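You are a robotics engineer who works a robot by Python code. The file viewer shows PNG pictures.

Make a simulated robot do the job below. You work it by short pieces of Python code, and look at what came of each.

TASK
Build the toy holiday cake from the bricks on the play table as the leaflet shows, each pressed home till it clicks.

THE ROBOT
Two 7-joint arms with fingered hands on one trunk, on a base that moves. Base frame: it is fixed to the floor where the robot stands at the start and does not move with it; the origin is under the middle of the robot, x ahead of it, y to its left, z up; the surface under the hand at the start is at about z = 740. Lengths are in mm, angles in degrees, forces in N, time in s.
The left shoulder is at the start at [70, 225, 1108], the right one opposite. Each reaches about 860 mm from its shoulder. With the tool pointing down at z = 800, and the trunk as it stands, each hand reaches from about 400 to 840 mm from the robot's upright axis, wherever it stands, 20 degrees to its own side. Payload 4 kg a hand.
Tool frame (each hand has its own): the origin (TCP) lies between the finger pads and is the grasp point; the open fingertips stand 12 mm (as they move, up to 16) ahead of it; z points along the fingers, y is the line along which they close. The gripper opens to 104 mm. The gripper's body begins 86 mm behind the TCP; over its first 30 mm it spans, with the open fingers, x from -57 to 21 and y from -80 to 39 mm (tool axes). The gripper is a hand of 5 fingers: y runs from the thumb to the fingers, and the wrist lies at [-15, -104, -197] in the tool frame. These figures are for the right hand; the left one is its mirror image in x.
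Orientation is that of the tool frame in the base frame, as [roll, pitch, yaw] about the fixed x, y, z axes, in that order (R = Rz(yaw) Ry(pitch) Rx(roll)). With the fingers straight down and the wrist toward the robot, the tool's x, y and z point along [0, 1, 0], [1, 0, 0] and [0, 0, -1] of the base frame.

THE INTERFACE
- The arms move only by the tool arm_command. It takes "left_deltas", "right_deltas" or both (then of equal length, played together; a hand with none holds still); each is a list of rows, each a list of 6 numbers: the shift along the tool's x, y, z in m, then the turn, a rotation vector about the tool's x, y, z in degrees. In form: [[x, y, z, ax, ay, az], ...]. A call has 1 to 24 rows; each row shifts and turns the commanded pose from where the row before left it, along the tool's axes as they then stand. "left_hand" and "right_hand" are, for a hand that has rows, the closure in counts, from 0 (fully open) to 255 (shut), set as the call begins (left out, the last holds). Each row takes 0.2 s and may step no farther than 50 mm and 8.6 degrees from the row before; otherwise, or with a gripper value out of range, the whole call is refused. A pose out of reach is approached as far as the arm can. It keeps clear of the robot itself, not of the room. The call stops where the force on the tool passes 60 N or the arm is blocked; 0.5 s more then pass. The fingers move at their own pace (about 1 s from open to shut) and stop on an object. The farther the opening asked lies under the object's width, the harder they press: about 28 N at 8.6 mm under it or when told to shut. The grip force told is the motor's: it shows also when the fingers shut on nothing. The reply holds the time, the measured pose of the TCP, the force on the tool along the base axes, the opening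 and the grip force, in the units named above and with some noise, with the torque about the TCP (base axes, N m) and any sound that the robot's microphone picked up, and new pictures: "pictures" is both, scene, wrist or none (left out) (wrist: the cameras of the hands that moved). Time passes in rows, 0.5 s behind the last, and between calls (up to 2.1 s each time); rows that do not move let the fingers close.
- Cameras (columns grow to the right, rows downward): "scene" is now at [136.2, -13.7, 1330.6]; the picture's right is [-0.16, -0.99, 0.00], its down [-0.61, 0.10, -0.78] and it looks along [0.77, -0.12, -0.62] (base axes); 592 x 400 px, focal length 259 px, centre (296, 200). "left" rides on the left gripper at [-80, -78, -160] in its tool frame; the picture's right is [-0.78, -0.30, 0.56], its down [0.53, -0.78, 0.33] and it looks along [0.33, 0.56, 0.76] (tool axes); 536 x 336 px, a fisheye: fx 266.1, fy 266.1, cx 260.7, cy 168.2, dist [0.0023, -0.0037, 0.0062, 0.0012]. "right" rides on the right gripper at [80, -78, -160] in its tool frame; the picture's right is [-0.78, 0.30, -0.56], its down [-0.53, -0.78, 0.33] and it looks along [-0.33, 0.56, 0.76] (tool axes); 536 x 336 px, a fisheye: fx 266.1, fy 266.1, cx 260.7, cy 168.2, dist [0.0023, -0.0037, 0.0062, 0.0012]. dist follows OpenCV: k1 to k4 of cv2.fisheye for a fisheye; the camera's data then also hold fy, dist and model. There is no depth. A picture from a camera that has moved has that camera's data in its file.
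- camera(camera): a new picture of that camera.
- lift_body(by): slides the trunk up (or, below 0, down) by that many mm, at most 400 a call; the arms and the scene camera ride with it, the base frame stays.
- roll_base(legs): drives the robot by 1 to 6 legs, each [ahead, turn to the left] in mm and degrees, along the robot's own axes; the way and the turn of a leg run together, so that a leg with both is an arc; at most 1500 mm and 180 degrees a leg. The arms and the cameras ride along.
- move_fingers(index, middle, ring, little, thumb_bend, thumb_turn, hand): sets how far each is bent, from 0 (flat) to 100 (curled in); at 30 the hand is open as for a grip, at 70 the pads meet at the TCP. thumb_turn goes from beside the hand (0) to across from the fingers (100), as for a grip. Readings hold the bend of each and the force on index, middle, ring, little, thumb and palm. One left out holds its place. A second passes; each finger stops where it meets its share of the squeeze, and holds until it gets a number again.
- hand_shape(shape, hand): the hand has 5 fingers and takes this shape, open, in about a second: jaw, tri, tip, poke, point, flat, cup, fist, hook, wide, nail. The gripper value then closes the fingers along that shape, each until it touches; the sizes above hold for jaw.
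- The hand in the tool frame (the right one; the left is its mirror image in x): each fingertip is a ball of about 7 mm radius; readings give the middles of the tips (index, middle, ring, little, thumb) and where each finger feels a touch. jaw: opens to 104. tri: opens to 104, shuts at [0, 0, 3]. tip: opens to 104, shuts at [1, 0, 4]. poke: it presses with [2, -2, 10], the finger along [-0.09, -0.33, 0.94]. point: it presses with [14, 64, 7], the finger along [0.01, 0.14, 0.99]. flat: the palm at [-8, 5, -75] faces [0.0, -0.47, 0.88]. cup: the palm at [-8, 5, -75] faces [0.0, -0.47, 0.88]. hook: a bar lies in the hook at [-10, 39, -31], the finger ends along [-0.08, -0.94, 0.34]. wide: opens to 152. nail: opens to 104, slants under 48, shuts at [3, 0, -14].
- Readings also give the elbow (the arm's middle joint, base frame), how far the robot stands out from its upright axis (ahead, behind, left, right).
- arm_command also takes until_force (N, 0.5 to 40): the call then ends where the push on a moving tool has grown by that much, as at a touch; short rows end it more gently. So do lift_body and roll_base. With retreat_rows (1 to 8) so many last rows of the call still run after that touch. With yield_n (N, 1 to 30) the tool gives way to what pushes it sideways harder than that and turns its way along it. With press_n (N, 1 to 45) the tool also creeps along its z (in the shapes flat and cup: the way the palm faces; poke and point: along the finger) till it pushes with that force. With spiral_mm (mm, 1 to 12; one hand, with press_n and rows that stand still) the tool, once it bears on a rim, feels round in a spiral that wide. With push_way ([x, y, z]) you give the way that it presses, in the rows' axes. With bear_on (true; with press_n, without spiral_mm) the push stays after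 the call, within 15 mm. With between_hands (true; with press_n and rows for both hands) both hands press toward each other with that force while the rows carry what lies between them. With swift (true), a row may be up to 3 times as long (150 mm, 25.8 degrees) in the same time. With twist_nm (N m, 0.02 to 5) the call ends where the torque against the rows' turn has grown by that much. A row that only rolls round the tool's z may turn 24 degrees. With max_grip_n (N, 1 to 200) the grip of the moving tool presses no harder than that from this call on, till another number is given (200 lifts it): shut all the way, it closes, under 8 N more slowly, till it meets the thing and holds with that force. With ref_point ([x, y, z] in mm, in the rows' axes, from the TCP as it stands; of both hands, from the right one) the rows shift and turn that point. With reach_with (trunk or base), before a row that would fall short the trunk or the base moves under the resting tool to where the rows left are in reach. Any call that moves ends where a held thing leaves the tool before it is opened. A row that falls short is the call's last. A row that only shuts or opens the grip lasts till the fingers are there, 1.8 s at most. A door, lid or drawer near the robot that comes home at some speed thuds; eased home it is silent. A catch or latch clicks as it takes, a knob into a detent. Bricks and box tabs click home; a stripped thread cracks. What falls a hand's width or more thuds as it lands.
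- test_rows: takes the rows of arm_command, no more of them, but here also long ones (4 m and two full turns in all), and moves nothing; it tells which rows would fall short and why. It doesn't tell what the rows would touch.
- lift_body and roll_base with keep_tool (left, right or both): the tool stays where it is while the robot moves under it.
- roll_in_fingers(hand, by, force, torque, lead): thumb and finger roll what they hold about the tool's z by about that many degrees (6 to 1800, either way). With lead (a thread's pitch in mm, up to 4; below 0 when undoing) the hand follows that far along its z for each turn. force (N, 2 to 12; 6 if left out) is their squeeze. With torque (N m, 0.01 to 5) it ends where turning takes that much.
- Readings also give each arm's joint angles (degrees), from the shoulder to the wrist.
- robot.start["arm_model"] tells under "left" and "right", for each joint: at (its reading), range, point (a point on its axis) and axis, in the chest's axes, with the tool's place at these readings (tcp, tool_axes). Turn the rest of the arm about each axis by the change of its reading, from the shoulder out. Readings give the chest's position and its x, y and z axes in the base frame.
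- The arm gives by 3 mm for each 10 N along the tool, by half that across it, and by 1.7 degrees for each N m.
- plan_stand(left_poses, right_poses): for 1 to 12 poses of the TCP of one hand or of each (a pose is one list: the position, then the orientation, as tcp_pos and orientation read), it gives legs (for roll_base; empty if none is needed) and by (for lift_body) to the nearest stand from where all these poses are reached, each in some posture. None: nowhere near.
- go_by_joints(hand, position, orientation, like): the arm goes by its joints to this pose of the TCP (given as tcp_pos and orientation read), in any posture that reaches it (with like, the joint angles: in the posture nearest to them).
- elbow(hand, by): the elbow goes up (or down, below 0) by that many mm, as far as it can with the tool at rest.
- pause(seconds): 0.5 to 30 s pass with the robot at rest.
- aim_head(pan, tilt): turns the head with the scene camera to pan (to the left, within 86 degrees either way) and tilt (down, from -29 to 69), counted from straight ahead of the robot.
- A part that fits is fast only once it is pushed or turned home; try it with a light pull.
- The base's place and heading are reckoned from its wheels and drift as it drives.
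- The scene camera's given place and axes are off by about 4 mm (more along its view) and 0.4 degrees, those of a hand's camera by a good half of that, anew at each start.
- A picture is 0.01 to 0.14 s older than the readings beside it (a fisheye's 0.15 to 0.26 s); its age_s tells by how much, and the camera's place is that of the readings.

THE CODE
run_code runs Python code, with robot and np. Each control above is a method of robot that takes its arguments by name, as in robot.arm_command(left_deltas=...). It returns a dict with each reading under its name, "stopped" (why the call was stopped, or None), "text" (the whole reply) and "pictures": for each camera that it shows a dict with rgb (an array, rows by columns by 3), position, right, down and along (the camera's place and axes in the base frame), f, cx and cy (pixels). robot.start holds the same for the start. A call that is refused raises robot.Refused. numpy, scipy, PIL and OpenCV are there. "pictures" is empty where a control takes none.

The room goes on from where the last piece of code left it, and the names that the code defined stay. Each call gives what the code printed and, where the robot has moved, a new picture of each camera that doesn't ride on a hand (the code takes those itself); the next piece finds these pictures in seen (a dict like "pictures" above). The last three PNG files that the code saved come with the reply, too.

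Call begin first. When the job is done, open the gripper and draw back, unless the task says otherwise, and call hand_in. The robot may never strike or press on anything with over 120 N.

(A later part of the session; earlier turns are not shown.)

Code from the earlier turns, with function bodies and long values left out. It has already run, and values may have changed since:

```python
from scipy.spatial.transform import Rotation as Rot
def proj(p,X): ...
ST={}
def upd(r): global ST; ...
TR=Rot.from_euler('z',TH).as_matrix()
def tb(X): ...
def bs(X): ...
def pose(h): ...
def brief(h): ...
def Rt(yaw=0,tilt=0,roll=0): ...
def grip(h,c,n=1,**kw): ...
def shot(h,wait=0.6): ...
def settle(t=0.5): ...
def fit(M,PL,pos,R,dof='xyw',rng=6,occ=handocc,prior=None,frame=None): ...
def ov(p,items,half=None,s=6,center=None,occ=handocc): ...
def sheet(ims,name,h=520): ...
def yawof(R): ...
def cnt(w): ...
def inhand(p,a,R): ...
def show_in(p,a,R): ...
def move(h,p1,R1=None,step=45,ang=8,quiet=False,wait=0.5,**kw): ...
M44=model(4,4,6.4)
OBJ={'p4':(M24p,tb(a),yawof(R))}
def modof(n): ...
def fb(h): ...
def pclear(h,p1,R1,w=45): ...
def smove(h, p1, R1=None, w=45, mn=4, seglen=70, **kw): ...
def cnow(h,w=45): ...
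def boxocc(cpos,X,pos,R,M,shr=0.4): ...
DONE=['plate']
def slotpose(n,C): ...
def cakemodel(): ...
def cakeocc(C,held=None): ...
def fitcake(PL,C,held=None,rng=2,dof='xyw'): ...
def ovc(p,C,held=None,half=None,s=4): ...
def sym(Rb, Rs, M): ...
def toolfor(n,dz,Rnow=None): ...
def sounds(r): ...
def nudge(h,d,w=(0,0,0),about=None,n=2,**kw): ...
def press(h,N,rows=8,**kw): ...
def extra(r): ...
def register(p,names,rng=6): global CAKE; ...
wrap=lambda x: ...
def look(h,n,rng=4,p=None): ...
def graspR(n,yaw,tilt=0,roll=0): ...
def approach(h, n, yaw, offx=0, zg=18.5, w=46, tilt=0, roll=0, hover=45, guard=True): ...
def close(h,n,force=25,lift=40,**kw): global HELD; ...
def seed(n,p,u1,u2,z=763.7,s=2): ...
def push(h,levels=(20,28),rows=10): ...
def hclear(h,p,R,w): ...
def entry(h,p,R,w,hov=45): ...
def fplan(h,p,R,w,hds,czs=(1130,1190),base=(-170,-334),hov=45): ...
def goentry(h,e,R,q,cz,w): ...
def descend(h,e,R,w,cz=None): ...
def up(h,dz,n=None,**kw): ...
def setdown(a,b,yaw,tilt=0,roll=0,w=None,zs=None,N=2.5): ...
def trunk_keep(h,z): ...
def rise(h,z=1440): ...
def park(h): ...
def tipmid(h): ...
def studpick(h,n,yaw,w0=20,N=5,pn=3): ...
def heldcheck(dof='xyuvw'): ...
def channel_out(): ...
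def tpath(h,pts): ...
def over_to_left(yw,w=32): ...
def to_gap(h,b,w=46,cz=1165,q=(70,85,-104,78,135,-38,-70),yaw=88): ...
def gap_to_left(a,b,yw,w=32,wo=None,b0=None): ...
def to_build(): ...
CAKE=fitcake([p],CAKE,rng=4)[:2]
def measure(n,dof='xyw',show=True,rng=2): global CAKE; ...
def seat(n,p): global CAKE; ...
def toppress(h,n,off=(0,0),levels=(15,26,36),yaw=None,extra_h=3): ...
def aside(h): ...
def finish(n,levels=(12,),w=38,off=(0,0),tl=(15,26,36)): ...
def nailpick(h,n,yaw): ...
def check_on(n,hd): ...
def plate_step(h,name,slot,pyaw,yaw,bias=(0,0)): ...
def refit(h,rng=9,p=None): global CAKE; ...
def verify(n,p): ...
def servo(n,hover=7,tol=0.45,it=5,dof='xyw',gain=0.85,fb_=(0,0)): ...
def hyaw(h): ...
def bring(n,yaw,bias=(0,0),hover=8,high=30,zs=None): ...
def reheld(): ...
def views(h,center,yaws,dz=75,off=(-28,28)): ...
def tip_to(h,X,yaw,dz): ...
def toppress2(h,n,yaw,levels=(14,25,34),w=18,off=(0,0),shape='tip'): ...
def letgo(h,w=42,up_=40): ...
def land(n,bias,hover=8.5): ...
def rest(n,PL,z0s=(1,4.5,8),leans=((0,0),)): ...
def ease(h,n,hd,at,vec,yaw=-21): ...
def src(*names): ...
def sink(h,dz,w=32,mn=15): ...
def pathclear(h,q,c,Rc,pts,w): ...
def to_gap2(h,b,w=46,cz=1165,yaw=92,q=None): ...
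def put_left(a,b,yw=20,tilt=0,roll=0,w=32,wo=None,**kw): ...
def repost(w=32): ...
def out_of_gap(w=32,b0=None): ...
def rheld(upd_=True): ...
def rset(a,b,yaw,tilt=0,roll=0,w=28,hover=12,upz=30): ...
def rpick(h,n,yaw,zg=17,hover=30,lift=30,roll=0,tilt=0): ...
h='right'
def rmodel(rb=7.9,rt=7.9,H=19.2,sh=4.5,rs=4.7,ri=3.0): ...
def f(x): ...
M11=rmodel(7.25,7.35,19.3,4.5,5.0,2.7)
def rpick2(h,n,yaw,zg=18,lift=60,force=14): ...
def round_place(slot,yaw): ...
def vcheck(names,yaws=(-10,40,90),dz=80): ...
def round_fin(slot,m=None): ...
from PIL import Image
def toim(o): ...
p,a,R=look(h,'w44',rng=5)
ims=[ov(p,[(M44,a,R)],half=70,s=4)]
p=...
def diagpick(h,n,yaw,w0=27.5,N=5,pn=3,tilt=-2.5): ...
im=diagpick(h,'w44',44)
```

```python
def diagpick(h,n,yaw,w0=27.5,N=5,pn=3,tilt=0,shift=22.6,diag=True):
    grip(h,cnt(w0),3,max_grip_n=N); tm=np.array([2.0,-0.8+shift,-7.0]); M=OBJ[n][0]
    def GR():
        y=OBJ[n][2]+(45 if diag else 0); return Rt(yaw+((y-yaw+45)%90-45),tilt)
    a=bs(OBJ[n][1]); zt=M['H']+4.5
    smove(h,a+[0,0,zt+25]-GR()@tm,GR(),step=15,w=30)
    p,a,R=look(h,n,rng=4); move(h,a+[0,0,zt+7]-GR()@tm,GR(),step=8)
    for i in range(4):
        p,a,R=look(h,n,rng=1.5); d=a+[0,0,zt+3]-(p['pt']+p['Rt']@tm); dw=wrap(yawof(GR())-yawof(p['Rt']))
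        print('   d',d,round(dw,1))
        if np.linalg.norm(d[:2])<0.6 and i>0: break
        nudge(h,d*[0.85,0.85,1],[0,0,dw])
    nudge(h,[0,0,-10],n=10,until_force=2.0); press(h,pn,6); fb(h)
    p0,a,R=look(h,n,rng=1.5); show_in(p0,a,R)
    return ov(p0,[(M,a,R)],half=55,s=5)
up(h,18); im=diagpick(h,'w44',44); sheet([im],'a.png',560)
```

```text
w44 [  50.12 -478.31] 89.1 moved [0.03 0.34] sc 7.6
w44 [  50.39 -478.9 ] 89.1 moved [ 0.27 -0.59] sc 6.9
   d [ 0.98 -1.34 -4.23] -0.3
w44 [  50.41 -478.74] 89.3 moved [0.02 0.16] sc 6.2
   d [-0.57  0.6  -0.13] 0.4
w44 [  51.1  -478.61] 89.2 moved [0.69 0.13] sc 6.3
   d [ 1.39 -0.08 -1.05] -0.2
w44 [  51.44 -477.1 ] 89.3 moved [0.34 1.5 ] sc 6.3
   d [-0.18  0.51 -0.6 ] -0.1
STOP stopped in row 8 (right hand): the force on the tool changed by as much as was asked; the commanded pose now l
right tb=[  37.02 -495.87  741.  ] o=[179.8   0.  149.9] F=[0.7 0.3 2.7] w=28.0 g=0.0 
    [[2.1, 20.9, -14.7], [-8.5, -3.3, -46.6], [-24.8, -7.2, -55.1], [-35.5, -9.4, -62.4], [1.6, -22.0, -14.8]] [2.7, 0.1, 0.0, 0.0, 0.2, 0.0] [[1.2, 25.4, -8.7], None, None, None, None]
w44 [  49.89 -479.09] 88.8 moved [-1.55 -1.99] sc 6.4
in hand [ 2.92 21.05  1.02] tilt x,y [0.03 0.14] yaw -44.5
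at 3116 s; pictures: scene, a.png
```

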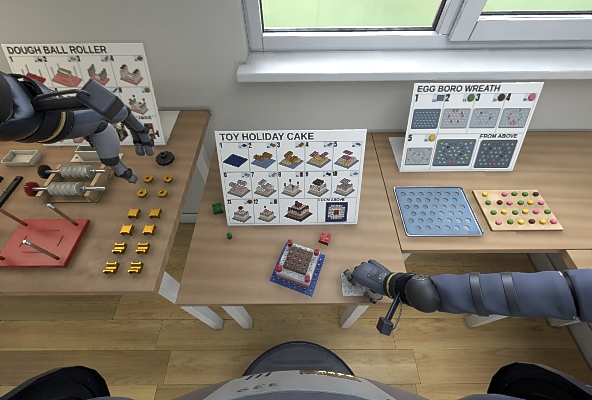

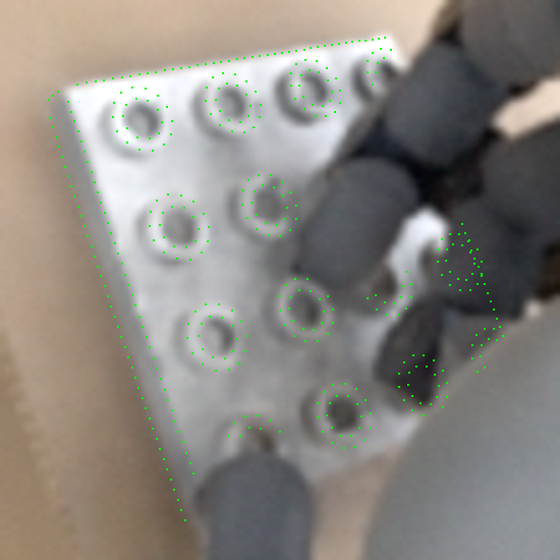

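```python
upd(robot.arm_command(**{h+'_deltas':[[0]*6]*6,h+'_hand':255},max_grip_n=5,press_n=3)); fb(h)
p1,a,R=look(h,'w44',rng=1.5); show_in(p1,a,R); t,Rh=inhand(p1,a,R); HELD=dict(h=h,M=M44,t=t,R=Rh,n='w44'); ims=[ov(p1,[(M44,a,R)],half=55,s=5)]
if ST[h+'_grip_width']>15:
    nudge(h,[0,0,9],n=4); settle(); ims.append(heldcheck()); fb(h)
sheet(ims,'a.png',520)
```

```text
right tb=[  36.61 -495.86  740.7 ] o=[179.9   0.  149.9] F=[-0.6 -1.1  3.5] w=27.1 g=4.8 
    [[1.9, 20.4, -14.6], [-9.0, -2.9, -57.2], [-24.7, -6.4, -65.0], [-36.4, -6.6, -69.1], [1.6, -22.0, -14.8]] [7.8, 0.0, 0.0, 0.0, 5.1, 0.0] [[0.1, 20.9, -9.2], None, None, None, [1.2, -16.1, -7.5]]
w44 [  49.58 -479.06] 89.0 moved [-0.3   0.04] sc 6.5
in hand [ 2.87 21.13  0.68] tilt x,y [0.03 0.08] yaw -44.64
in hand [ 2.8  20.84  0.68] tilt x,y [1.42 0.86] yaw -44.4
  w 26.1 [3.8, 0.0, 0.0, 0.1, 3.8, 0.0] sc 6.6
right tb=[  37.13 -496.21  749.5 ] o=[-179.9   -0.1  149.9] F=[-0.6  0.1  0. ] w=26.1 g=5.6 
    [[2.2, 19.8, -13.0], [-9.0, -2.9, -57.2], [-24.7, -6.4, -65.0], [-36.4, -6.6, -69.1], [2.2, -20.8, -14.8]] [3.8, 0.0, 0.0, 0.1, 3.8, 0.0] [[1.3, 16.6, -8.9], None, None, None, [1.1, -16.3, -7.4]]
at 3120 s; pictures: scene, a.png
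```

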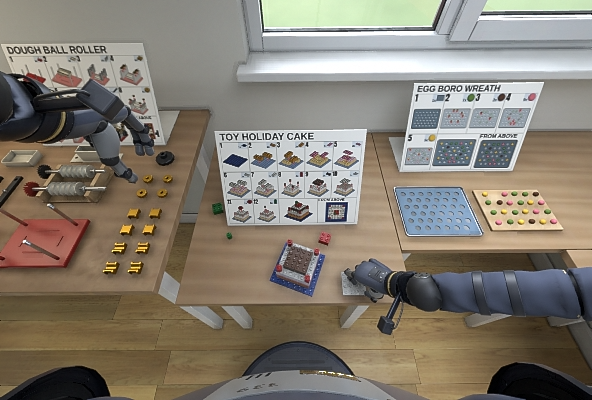

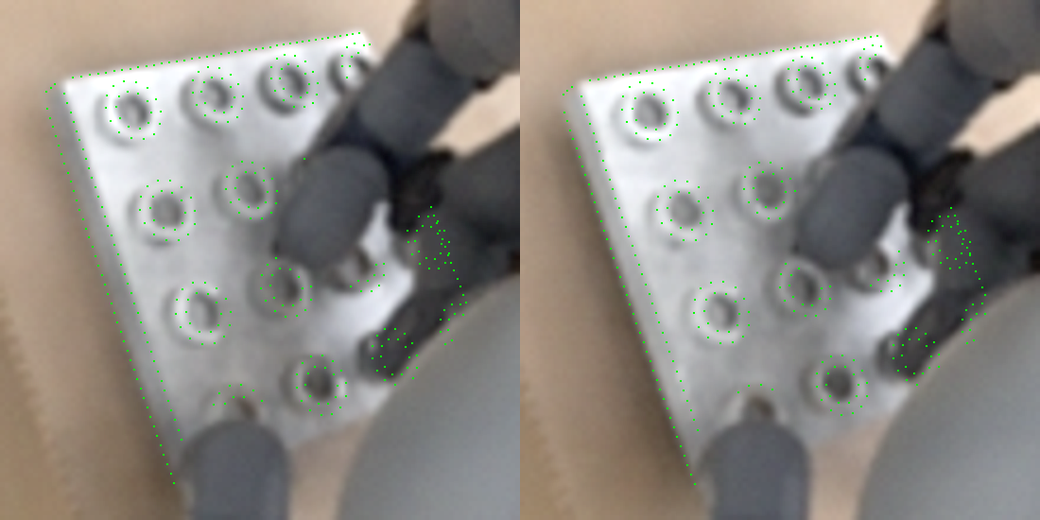

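```python
move(h,bs([70,-495,750]),Rt(30),step=8,ang=3); upd(robot.pause(seconds=4)); im=heldcheck(); fb(h); sheet([im],'a.png',520)
```

```text
in hand [ 3.15 19.94  0.67] tilt x,y [1.49 4.26] yaw -44.62
  w 25.7 [4.7, 0.1, 0.0, 0.0, 4.6, 0.1] sc 6.9
right tb=[  70.12 -496.67  748.7 ] o=[179.9  -0.3 135.5] F=[-0.4  0.5 -0.1] w=25.7 g=4.8 
    [[2.5, 19.8, -12.8], [-9.0, -2.9, -57.2], [-24.8, -5.3, -64.7], [-36.4, -6.6, -69.1], [2.2, -20.8, -14.8]] [4.7, 0.1, 0.0, 0.0, 4.6, 0.1] [[1.6, 16.0, -7.8], None, None, None, [1.2, -16.3, -7.4]]
at 3127 s; pictures: scene, a.png
```

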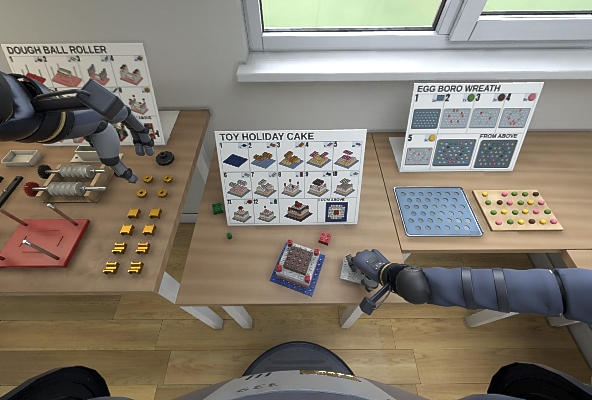

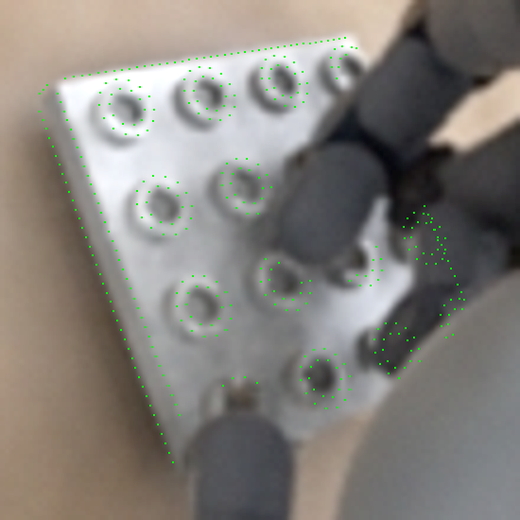

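```python
pa=shot(h); upd(robot.pause(seconds=8)); pb=shot(h); fb(h)
for q in (p1,pa,pb):
    b=fit(M44,[q],q['pt']+q['Rt']@HELD['t'],q['Rt']@HELD['R'],'xyzuvw',rng=1.5); show_in(q,*b[:2])
uv=proj(pb,(pb['pt']+pb['Rt']@np.array([2,10,-5.]))[None])[0]; bx=(int(uv[0]-70),int(uv[1]-60),int(uv[0]+50),int(uv[1]+60))
sheet([Image.fromarray(q['rgb']).crop(bx).resize((600,600),Image.BICUBIC) for q in (p1,pa,pb)],'a.png',520)
```

```text
right tb=[  70.12 -496.67  748.7 ] o=[179.9  -0.3 135.5] F=[-0.7  0.6  0.7] w=25.9 g=5.1 
    [[2.2, 20.8, -13.2], [-9.0, -2.9, -57.2], [-24.8, -5.3, -64.7], [-36.4, -6.6, -69.1], [2.4, -21.7, -15.3]] [4.4, 0.0, 0.1, 0.1, 4.2, 0.0] [[2.1, 16.0, -7.2], None, None, None, [2.0, -16.4, -8.5]]
in hand [ 2.7  22.88  4.85] tilt x,y [-3.44  1.3 ] yaw 44.41
in hand [ 2.21 22.75  5.85] tilt x,y [-1.99  2.36] yaw -44.76
in hand [ 1.79 27.08 14.51] tilt x,y [-4.99  4.76] yaw 43.23
at 3136 s; pictures: scene, a.png
```

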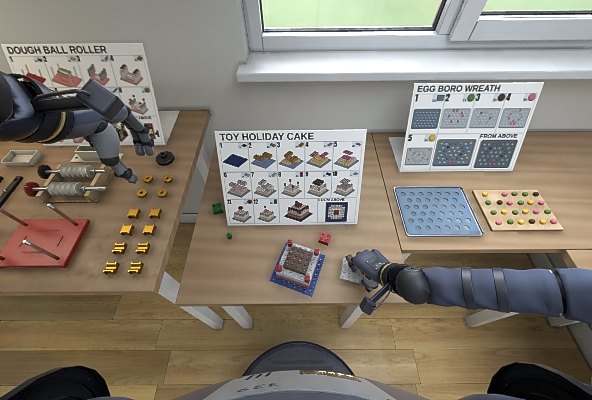

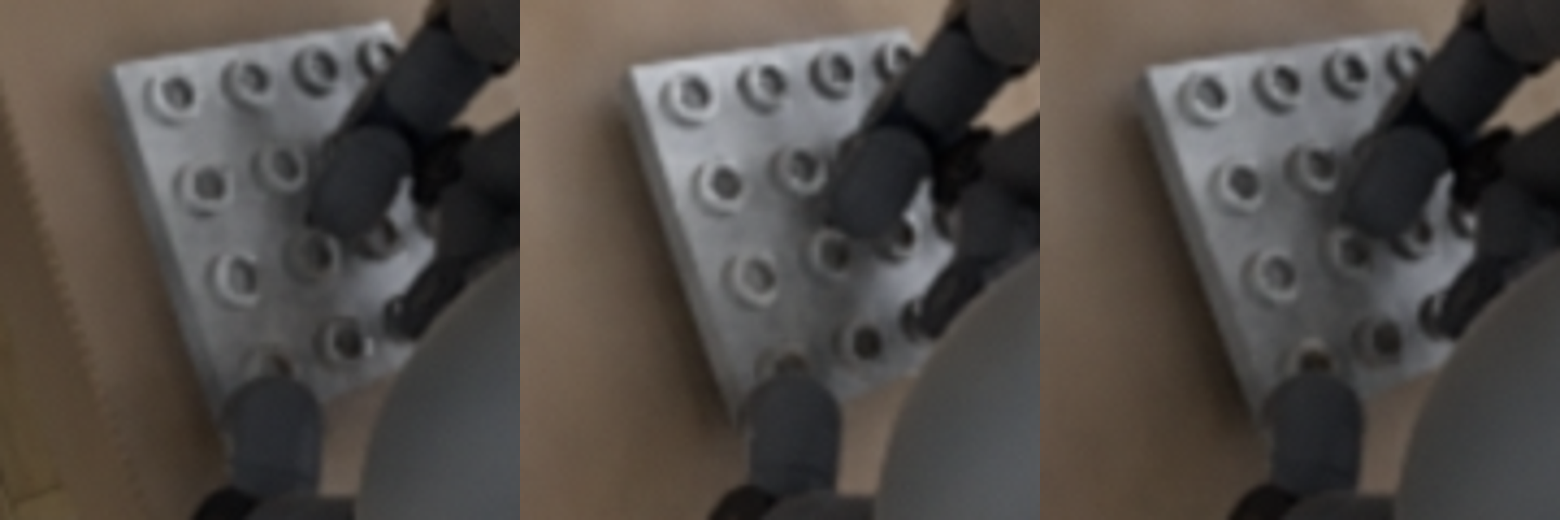

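```python
reheld(); 
Rh=HELD['R']; yw=np.arctan2(Rh[1,0],Rh[0,0]); print(np.round(Rh,3))
# take half of the estimated tilt only
R0=p1['Rt'].T@R; rv=Rot.from_matrix(Rh@R0.T).as_rotvec(); HELD['R']=Rot.from_rotvec(rv*[0.5,0.5,1]).as_matrix()@R0
move(h,np.r_[pose(h)[0][:2],836],step=8); print(ST[h+'_grip_width'])
pt,Rr=toolfor('w44',0,Rt(25)); move(h,np.r_[pt[:2],836],Rr,step=12,ang=3); print(ST[h+'_grip_width'],tb(pt))
m=measure('w44',rng=3); nudge(h,m['d']+[0,0,8],[0,0,m['w'][2]],m['held'][1],n=5); m=servo('w44',7.5,tol=0.55,it=3); sheet([m['im']],'a.png',560); fb(h)
```

```text
in hand [ 3.75 19.5   0.67] tilt x,y [0.75 5.5 ] yaw -44.5
[[ 0.7   0.71  0.01]
 [ 0.71 -0.7   0.1 ]
 [ 0.08 -0.06 -0.99]]
26.3
26.5 [  85.61 -335.54  810.09]
w44: go [ -0.71  -0.29 -25.74] turn -0.6 sc 6.8 6.2 cake [ 100.01 -325.  ] -20.7
w44: go [-0.08 -1.58 -8.61] turn 0.6 sc 7.1 6.3 cake [  99.83 -323.75] -20.7
w44: go [-0.63  0.48 -7.54] turn 0.1 sc 6.9 6.1 cake [ 100.75 -324.16] -20.4
w44: go [ 4.83 -1.52 -8.9 ] turn -1.5 sc 7.0 6.5 cake [ 100.79 -324.25] -20.7
right tb=[  87.55 -337.31  817.  ] o=[177.3  -0.5 129.2] F=[-0.1  0.5  0. ] w=25.6 g=4.5 
    [[2.1, 19.9, -13.0], [-9.1, -2.8, -55.0], [-24.9, -5.9, -61.9], [-37.1, -6.3, -68.2], [1.7, -20.9, -14.7]] [3.9, 0.0, 0.0, 0.1, 3.7, 0.1] [[1.1, 16.3, -6.5], None, None, None, [0.8, -15.8, -7.1]]
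at 3149 s; pictures: scene, a.png
```

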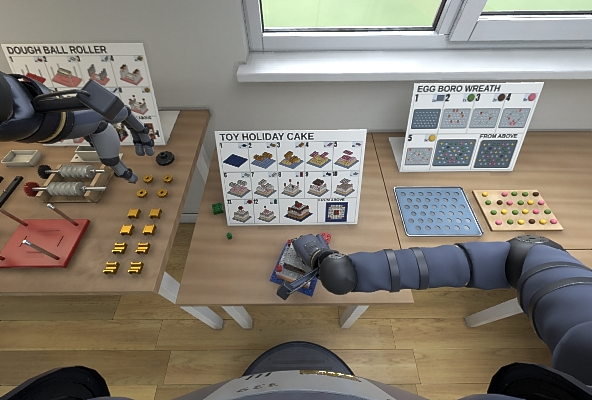

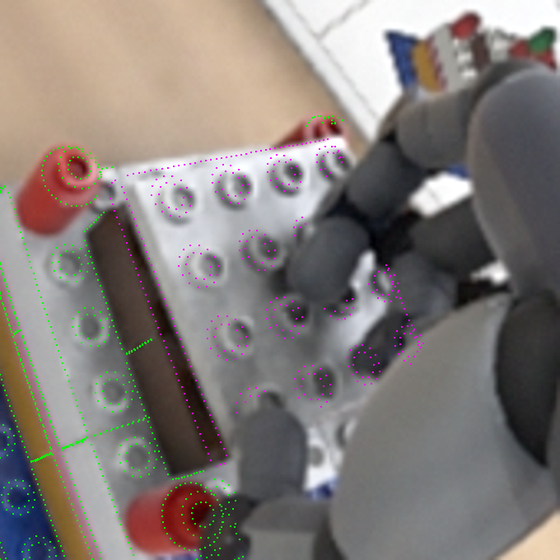

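```python
m=measure('w44'); 
if np.linalg.norm(m['d'][:2])>0.7: m=servo('w44',7.0,tol=0.6,it=3); m=measure('w44')
sheet([m['im']],'a.png',700); fb(h); print(brief(h))
```

```text
w44: go [-3.92 -0.17 -6.91] turn 0.9 sc 7.3 6.3 cake [ 100.29 -324.25] -20.5
w44: go [-3.84  0.19 -6.93] turn 0.2 sc 7.1 6.3 cake [ 100.41 -324.32] -20.6
w44: go [-1.01 -0.38 -6.09] turn 0.9 sc 7.2 6.2 cake [  99.88 -324.3 ] -20.5
w44: go [ 0.1   1.27 -7.46] turn -0.5 sc 7.4 6.5 cake [ 100.73 -325.46] -20.6
w44: go [-0.31  0.14 -6.78] turn 0.2 sc 7.3 6.4 cake [ 100.14 -325.08] -20.5
right tb=[  83.33 -336.45  815.6 ] o=[177.5  -0.5 129.2] F=[-0.2 -0.3  0.3] w=25.9 g=2.6 
    [[2.2, 19.5, -13.9], [-9.4, -3.1, -53.0], [-25.1, -5.9, -61.3], [-36.6, -7.1, -67.4], [1.7, -22.2, -15.2]] [3.2, 0.0, 0.0, 0.0, 3.1, 0.0] [[1.5, 15.6, -7.2], None, None, None, [1.1, -15.5, -6.7]]
right tb=[  83.33 -336.45  815.6 ] o=[177.5  -0.5 129.2] F=[-0.2 -0.3  0.3] w=25.9 g=2.6 el=[ -18.96 -700.14 1070.8 ] q=[ 45.1  31.2 -97.6 115.4   2.4 -68.3  78.1] stop=None
at 3154 s; pictures: scene, a.png
```

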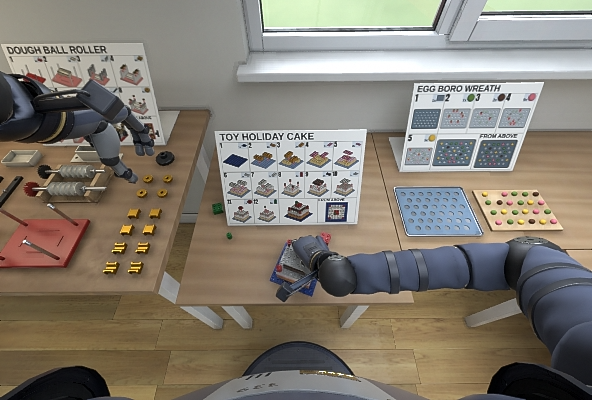

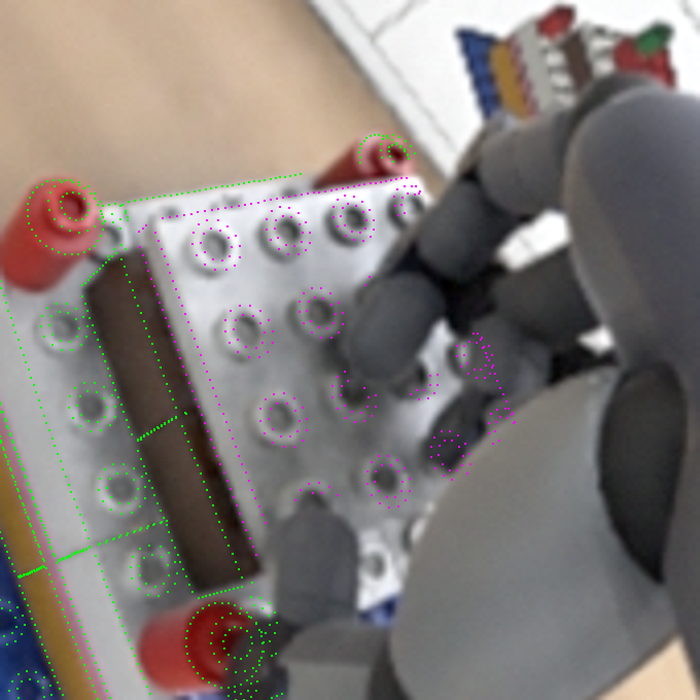

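```python
r=nudge(h,[0,0,-8],n=10,until_force=2); m=measure('w44')
if np.linalg.norm(m['d'][:2])>1.0: nudge(h,m['d']*[0.85,0.85,0],n=3); m=measure('w44')
push(h,(6,)); m=measure('w44'); fb(h)
press(h,1.0,8); grip(h,cnt(29),2); up(h,30)
ps,_=slotpose('w44',CAKE); V=views(h,ps,(25,70,-15),dz=70,off=(-34,30)); hd,ims=rest('w44',V); sheet(ims,'a.png',500)
```

```text
STOP stopped in row 5 (right hand): the force on the tool changed by as much as was asked; the commanded pose now l
w44: go [-0.78 -0.35 -5.27] turn 0.2 sc 7.4 6.3 cake [  99.84 -325.01] -20.5
6 [] z 815.7 [0.4, 0.3, 5.4] [7.1, 0.0, 0.0, 0.1, 7.2, 0.1]
w44: go [-1.43 -0.88 -5.03] turn 0.8 sc 7.4 6.3 cake [ 100.16 -325.05] -20.6
right tb=[  83.97 -337.15  815.7 ] o=[177.1  -0.2 129.4] F=[-1.1  0.   6. ] w=27.6 g=4.7 
    [[1.4, 20.5, -13.4], [-8.9, -3.0, -57.1], [-25.3, -5.4, -62.1], [-37.5, -6.1, -68.7], [1.7, -21.9, -16.5]] [7.2, 0.1, 0.0, 0.0, 7.1, 0.0] [[1.5, 15.7, -8.5], None, None, None, [1.8, -14.7, -9.3]]
w44 offset [2.54 0.74 4.52] lean [-0.51 -0.02] yaw -1.8 sc 8.9
at 3171 s; pictures: scene, a.png
```

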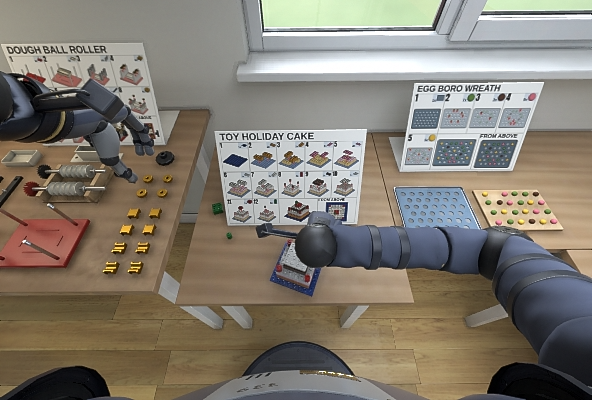

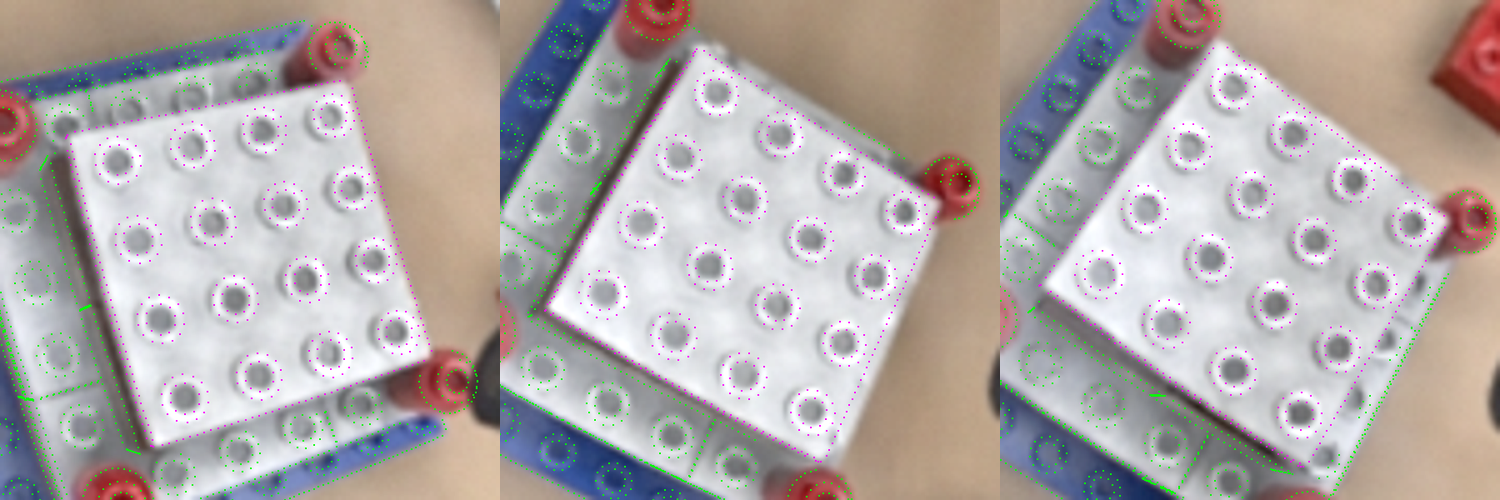

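```python
ease(h,'w44',hd,(0,16),(-3.2,-0.8))
p=refit(h,5); ps,_=slotpose('w44',CAKE); V=views(h,ps,(-15,25,70),dz=70,off=(-34,30)); hd,ims=rest('w44',V); sheet(ims,'a.png',500)
```

```text
STOP stopped in row 9 (right hand): the force on the tool changed by as much as was asked; the commanded pose now l
right tb=[ 108.89 -310.97  832.5 ] o=[-179.9    0.    84.6] F=[-0.3 -0.1  0.3] w=0.0 g=0.0 
    [[2.4, -0.2, 3.4], [-8.9, -3.7, -46.9], [-25.2, -6.9, -55.6], [-37.1, -8.3, -61.7], [5.8, -3.1, -41.0]] [0.2, 0.0, 0.0, 0.0, 0.1, 0.0] None
right tb=[ 104.11 -310.99  831.9 ] o=[-180.    -0.1   84.6] F=[ 0.1 -0.2  1.8] w=0.0 g=0.0 
    [[2.4, -0.2, 3.4], [-8.9, -3.7, -46.9], [-25.2, -6.9, -55.6], [-37.1, -8.3, -61.7], [5.8, -3.1, -41.0]] [1.9, 0.0, 0.0, 0.0, 0.1, 0.0] [[4.9, 1.9, 9.8], None, None, None, None]
cake [ 100.38 -323.74] -20.6 6.5
w44 offset [0.1  0.1  3.77] lean [0.37 0.57] yaw 0.0 sc 8.4
at 3195 s; pictures: scene, a.png
```

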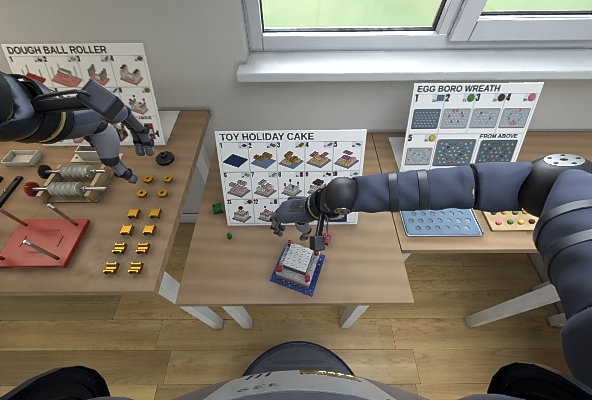

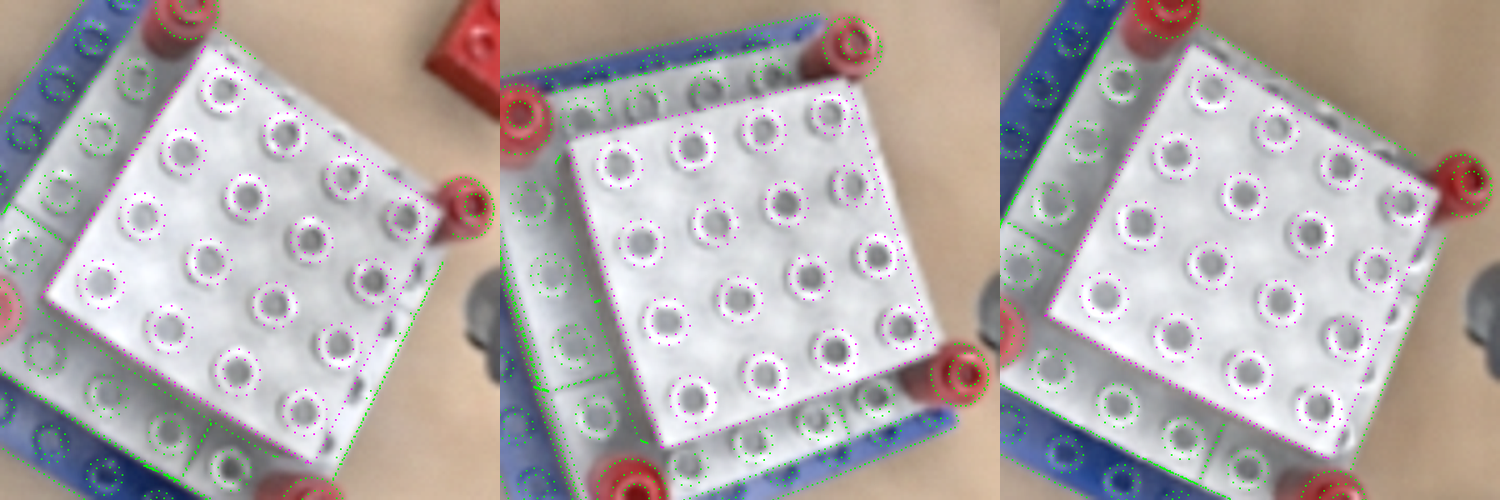

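```python
ok,im=toppress2('right','w44',68,levels=(15,28,38,44)); print(ok); sheet([im],'a.png',520)
```

```text
STOP stopped in row 5 (right hand): the force on the tool changed by as much as was asked; the commanded pose now l
15 [] z 832.1 [1.6, -0.7, 15.1] [1.7, 0.0, 0.0, 0.0, 14.1, 0.0]
28 [] z 829.0 [0.7, -4.7, 26.5] [9.6, 0.0, 0.1, 0.0, 21.3, 0.0]
38 [] z 828.7 [0.5, -5.2, 39.8] [13.7, 0.1, 0.0, 0.1, 31.7, 0.1]
44 [] z 827.1 [3.4, -8.3, 41.3] [14.4, 0.1, 0.0, 0.0, 36.9, 0.0]
[0.0, 9.3, 0.3] [0.9, -13.3, 0.9]
cake [ 100.35 -325.13] -20.8 6.8
w44 height 1.7 lean (cake axes) [-0.55 -4.22] 8.5
False
at 3220 s; pictures: scene, a.png
```

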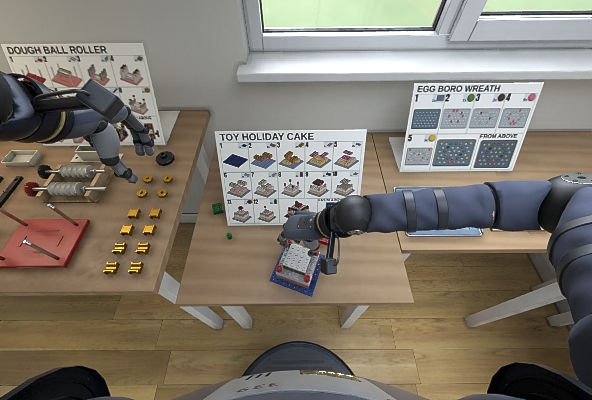

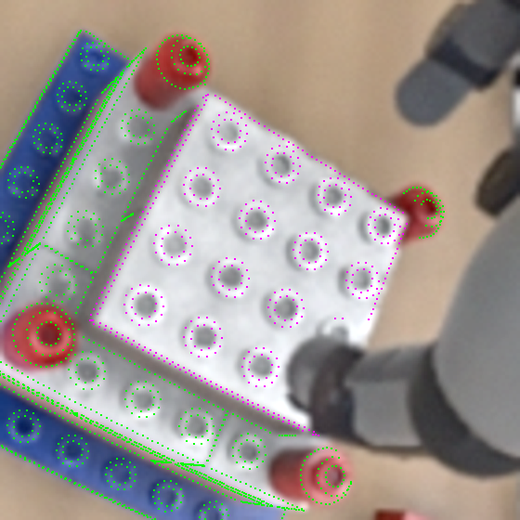

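```python
up(h,10); ok,im=toppress2('right','w44',-21,levels=(15,28,38,44),off=(0,16)); print(ok); sheet([im],'a.png',520)
```

```text
STOP stopped in row 6 (right hand): the force on the tool changed by as much as was asked; the commanded pose now l
15 [] z 831.2 [0.3, -2.2, 15.4] [10.1, 0.0, 0.0, 0.1, 6.8, 0.1]
28 [] z 827.1 [1.2, -3.5, 28.2] [17.5, 0.0, 0.0, 0.0, 12.6, 0.0]
38 [] z 827.0 [-0.4, -4.5, 36.0] [17.1, 0.1, 0.0, 0.0, 21.1, 0.0]
44 [] z 827.8 [0.3, -5.7, 43.9] [25.3, 0.0, 0.1, 0.0, 21.7, 0.0]
[1.5, 11.6, 2.8] [-1.2, -12.1, 1.0]
STOP stopped in row 3 (right hand): the held thing left the tool; the commanded pose is now the measured one
cake [ 101.03 -322.05] -20.5 6.4
w44 height 2.2 lean (cake axes) [ 0.28 15.04] 6.3
False
at 3245 s; pictures: scene, a.png
```

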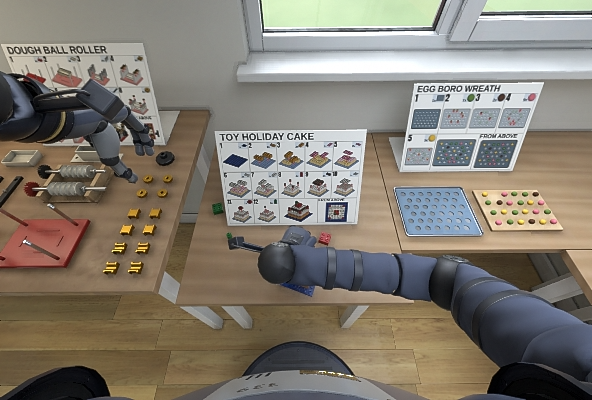

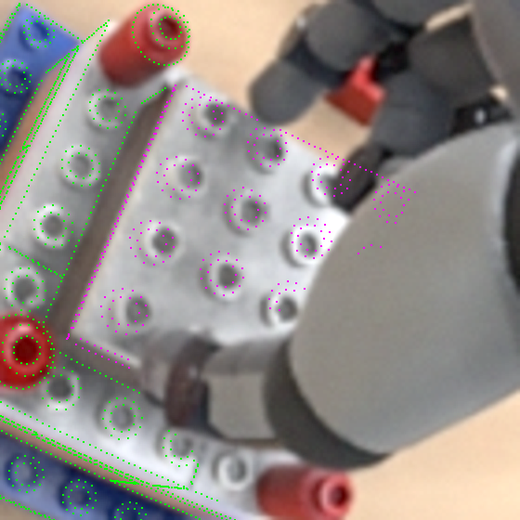

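```python
def plook(slot,yaws=(-15,25,70),dz=70):
    up(h,25); ps,_=slotpose(slot,CAKE); V=views(h,ps,yaws,dz=dz,off=(-34,30)); refit(h,5,V[1]); hd,ims=rest(slot,V,z0s=(0.5,3)); sheet(ims,'a.png',500); return hd
hd=plook('w44')
```

```text
cake [ 100.13 -324.14] -20.6 6.9
w44 offset [ 0.21  0.13 -0.17] lean [0.51 0.45] yaw 0.0 sc 8.5
at 3254 s; pictures: scene, a.png
```

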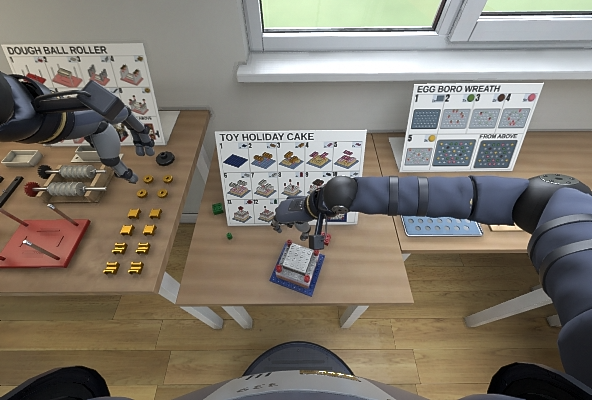

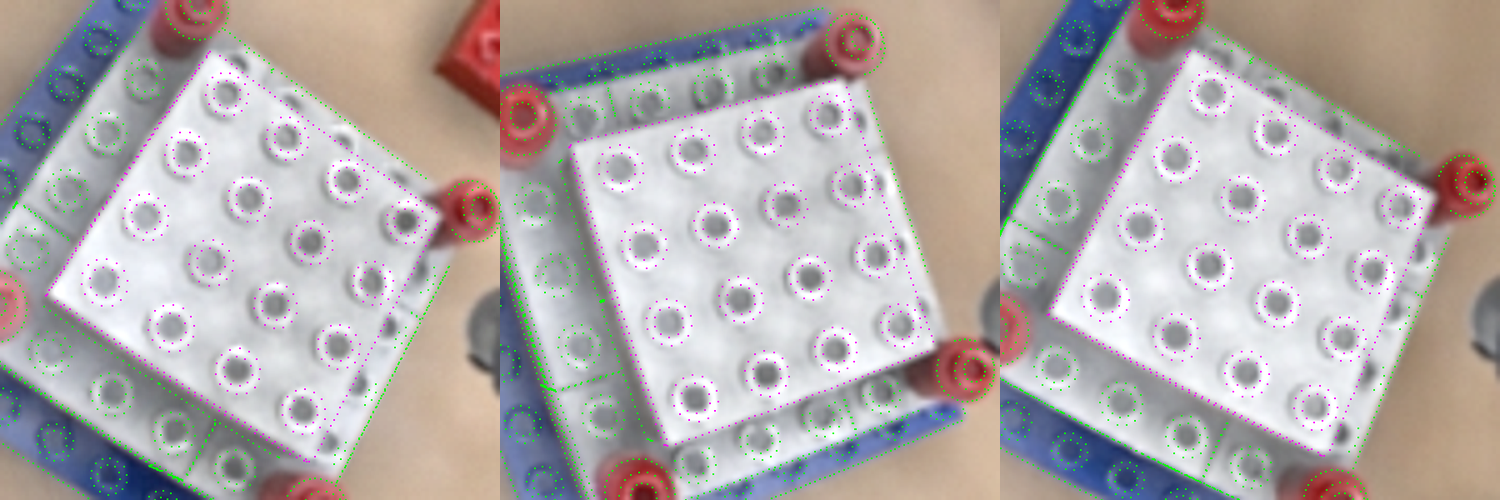

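```python
_upd0=upd
def upd(r):
    s=[l for l in r.get('text','').split('\n') if l.lower().startswith('heard')]
    if s: print('>>',s)
    return _upd0(r)
ok,im=toppress2('right','w44',-21,levels=(20,34,44),off=(0,-16)); print(ok); sheet([im],'a.png',520)
```

```text
STOP stopped in row 7 (right hand): the force on the tool changed by as much as was asked; the commanded pose now l
20 [] z 828.3 [1.0, -4.1, 20.7] [18.0, 0.1, 0.0, 0.1, 5.1, 0.0]
>> ['heard: click']
34 ['heard: click'] z 827.7 [-1.2, -6.3, 33.2] [18.1, 0.1, 0.0, 0.0, 17.4, 0.0]
[0.7, 12.0, 3.1] [-0.3, -13.6, 2.6]
cake [ 100.94 -322.28] -21.0 6.5
w44 height -0.1 lean (cake axes) [-1.22 -0.38] 7.8
True
at 3273 s; pictures: scene, a.png
```

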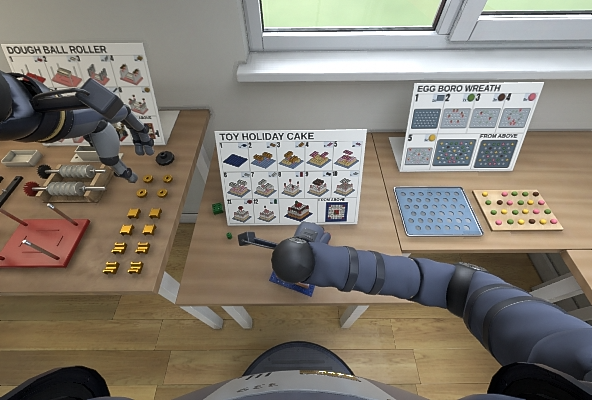

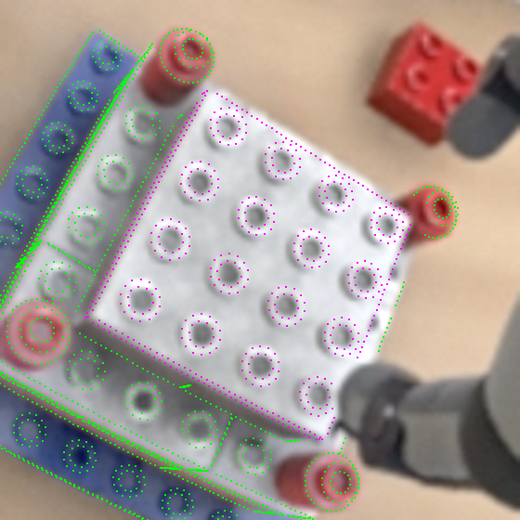

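```python
DONE.append('w44'); del OBJ['w44']; up(h,20)
upd(robot.hand_shape(shape='tri',hand=h)); grip(h,cnt(46),2,max_grip_n=25)
smove(h,bs([185,-420,890]),Rt(69),w=46,step=25,seglen=150)
approach(h,'red',69); ims=close(h,'red',lift=50); reheld(); move(h,pose(h)[0]+[0,0,75],step=20)
m=bring('red',69); sheet([ims[1],m['im']],'a.png',560)
```

```text
red [ 191.03 -409.44] -20.5 moved [1.3  2.12] sc 6.1
red [ 191.4  -409.91] -20.7 moved [ 0.37 -0.47] sc 5.8
red [ 190.61 -409.29] -20.5 moved [-0.8   0.61] sc 5.9
in hand [-0.44 -0.05 18.26] tilt x,y [-0.06 -0.18] yaw -0.04
right tb=[ 190.77 -409.93  758.2 ] o=[-179.8    0.1  175. ] F=[ 0.2 -0.4 -0.4] w=23.4 g=25.6 
    [[7.8, 20.7, 3.8], [-7.7, 19.3, 3.6], [-25.8, -7.3, -63.3], [-35.7, -7.9, -68.1], [1.3, -19.9, 3.5]] [11.2, 13.6, 0.0, 0.1, 24.8, 0.0] [[8.0, 15.7, 3.6], [-8.3, 16.9, 3.2], None, None, [0.5, -16.6, 3.5]]
red [ 190.1 -410.2] -22.4 moved [-0.5  -0.91] sc 5.6
in hand [-0.28 -1.03 18.26] tilt x,y [-0.06 -0.18] yaw 1.83
in hand [-0.4  -1.35 18.26] tilt x,y [0.61 1.54] yaw 2.03
w 23.3 g 25.1 sc 6.496771070044258
in hand [-0.26 -1.56 18.25] tilt x,y [0.05 1.82] yaw 2.56
red: go [  1.19  -1.6  -30.06] turn -0.5 sc 7.7 7.7 cake [  99.28 -323.68] -20.7
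red: go [ 0.93  1.19 -9.68] turn 5.0 sc 6.3 7.4 cake [  99.8  -323.85] -20.8
red: go [-0.66 -1.   -5.42] turn -2.3 sc 6.7 7.4 cake [  98.87 -325.19] -20.8
red: go [-0.68  0.63 -7.15] turn -0.8 sc 6.7 7.6 cake [  99.4  -324.67] -20.9
red: go [-0.65  0.92 -7.43] turn -0.3 sc 6.3 7.1 cake [  99.56 -324.38] -20.8
at 3311 s; pictures: scene, a.png
```

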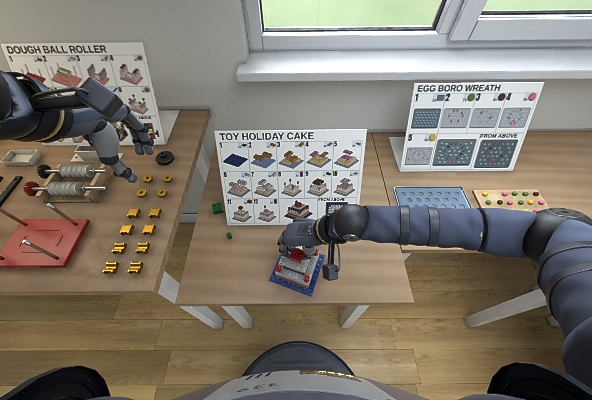

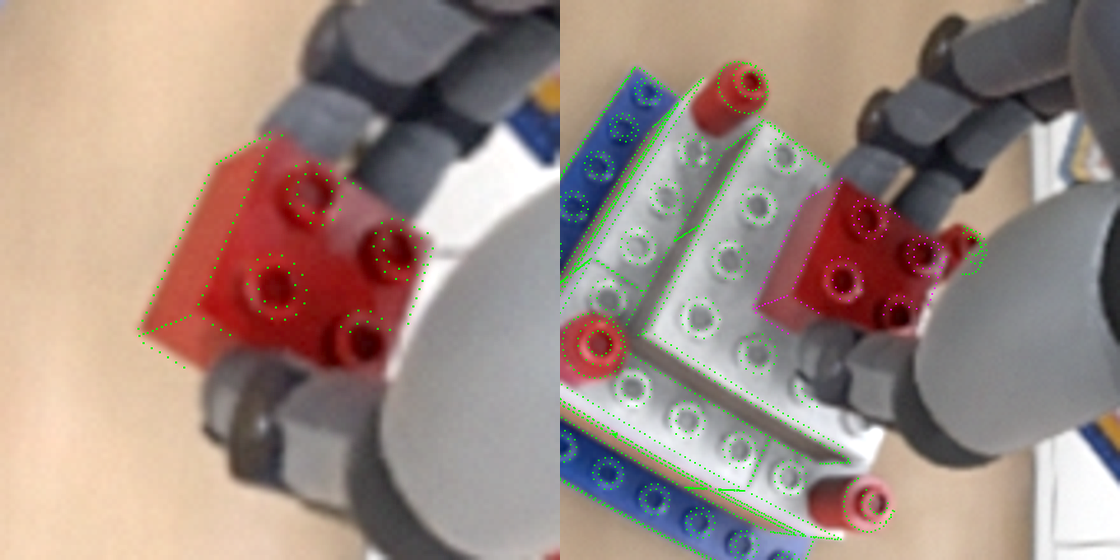

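```python
r=nudge(h,[0,0,-10],n=10,until_force=3); m=measure('red')
for i in range(3):
    if np.linalg.norm(m['d'][:2])<0.9 and abs(m['w'][2])<2: break
    nudge(h,m['d']*[0.85,0.85,0]+[0,0,0.3],[0,0,m['w'][2]*0.8 if abs(m['w'][2])>1.5 else 0],m['held'][1],n=3); m=measure('red')
ok=push(h,(10,17,24)); p=shot(h); hd=seat('red',p); ims=[ovc(p,CAKE,hd,half=70,s=4)]; fb(h); print(ok)
letgo(h,w=38,up_=45); p=refit(h,6); hd=seat('red',p); ims.append(ovc(p,CAKE,hd,half=70,s=4)); sheet(ims,'a.png',520)
```

```text
STOP stopped in row 7 (right hand): the force on the tool changed by as much as was asked; the commanded pose now l
red: go [ 1.24 -1.14 -3.74] turn -0.8 sc 6.8 7.2 cake [ 100.34 -324.17] -20.8
red: go [-0.04 -0.59 -3.24] turn -0.4 sc 6.8 7.1 cake [ 100.05 -323.83] -20.8
10 [] z 837.2 [-0.8, -0.4, 10.6] [11.3, 14.7, 0.0, 0.0, 26.8, 0.0]
17 [] z 838.0 [-1.3, -3.5, 19.3] [11.9, 13.2, 0.0, 0.0, 28.9, 0.0]
24 [] z 837.7 [-1.5, -5.5, 23.7] [11.4, 13.0, 0.0, 0.1, 29.6, 0.0]
red height 4.5 lean (cake axes) [1.14 5.71] 6.4
right tb=[ 101.85 -320.63  837.7 ] o=[178.1   0.6 178.6] F=[-1.3 -4.7 22.9] w=23.3 g=25.2 
    [[8.3, 19.3, 4.4], [-8.4, 17.7, 2.6], [-24.7, -4.1, -65.6], [-37.2, -6.1, -70.9], [1.1, -21.0, 2.3]] [11.3, 13.0, 0.1, 0.1, 29.6, 0.0] [[8.9, 15.8, 2.9], [-8.3, 14.1, 2.8], None, None, [1.5, -16.7, 3.2]]
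False
cake [  99.92 -324.14] -20.7 7.6
red height 3.1 lean (cake axes) [2.49 0.58] 7.7
at 3329 s; pictures: scene, a.png
```

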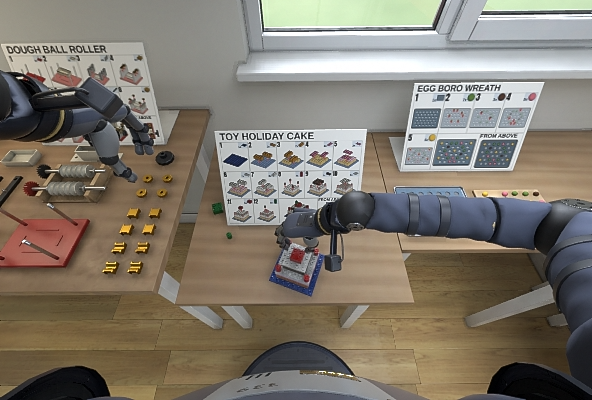

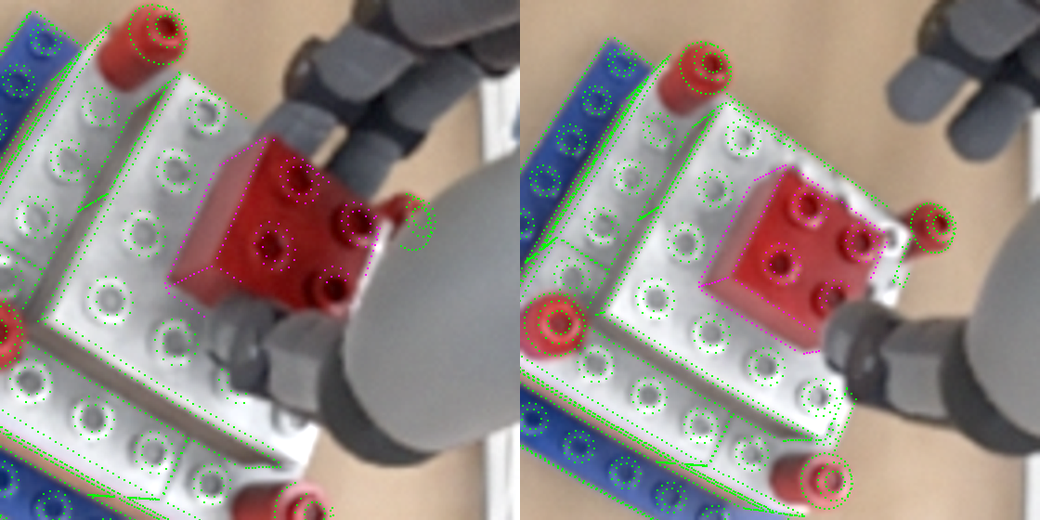

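```python
hd=plook('red',yaws=(70,25,-15))
```

```text
cake [ 100.   -322.91] -21.1 7.4
red offset [0.17 0.09 1.62] lean [1.31 0.47] yaw -0.3 sc 7.4
at 3338 s; pictures: scene, a.png
```

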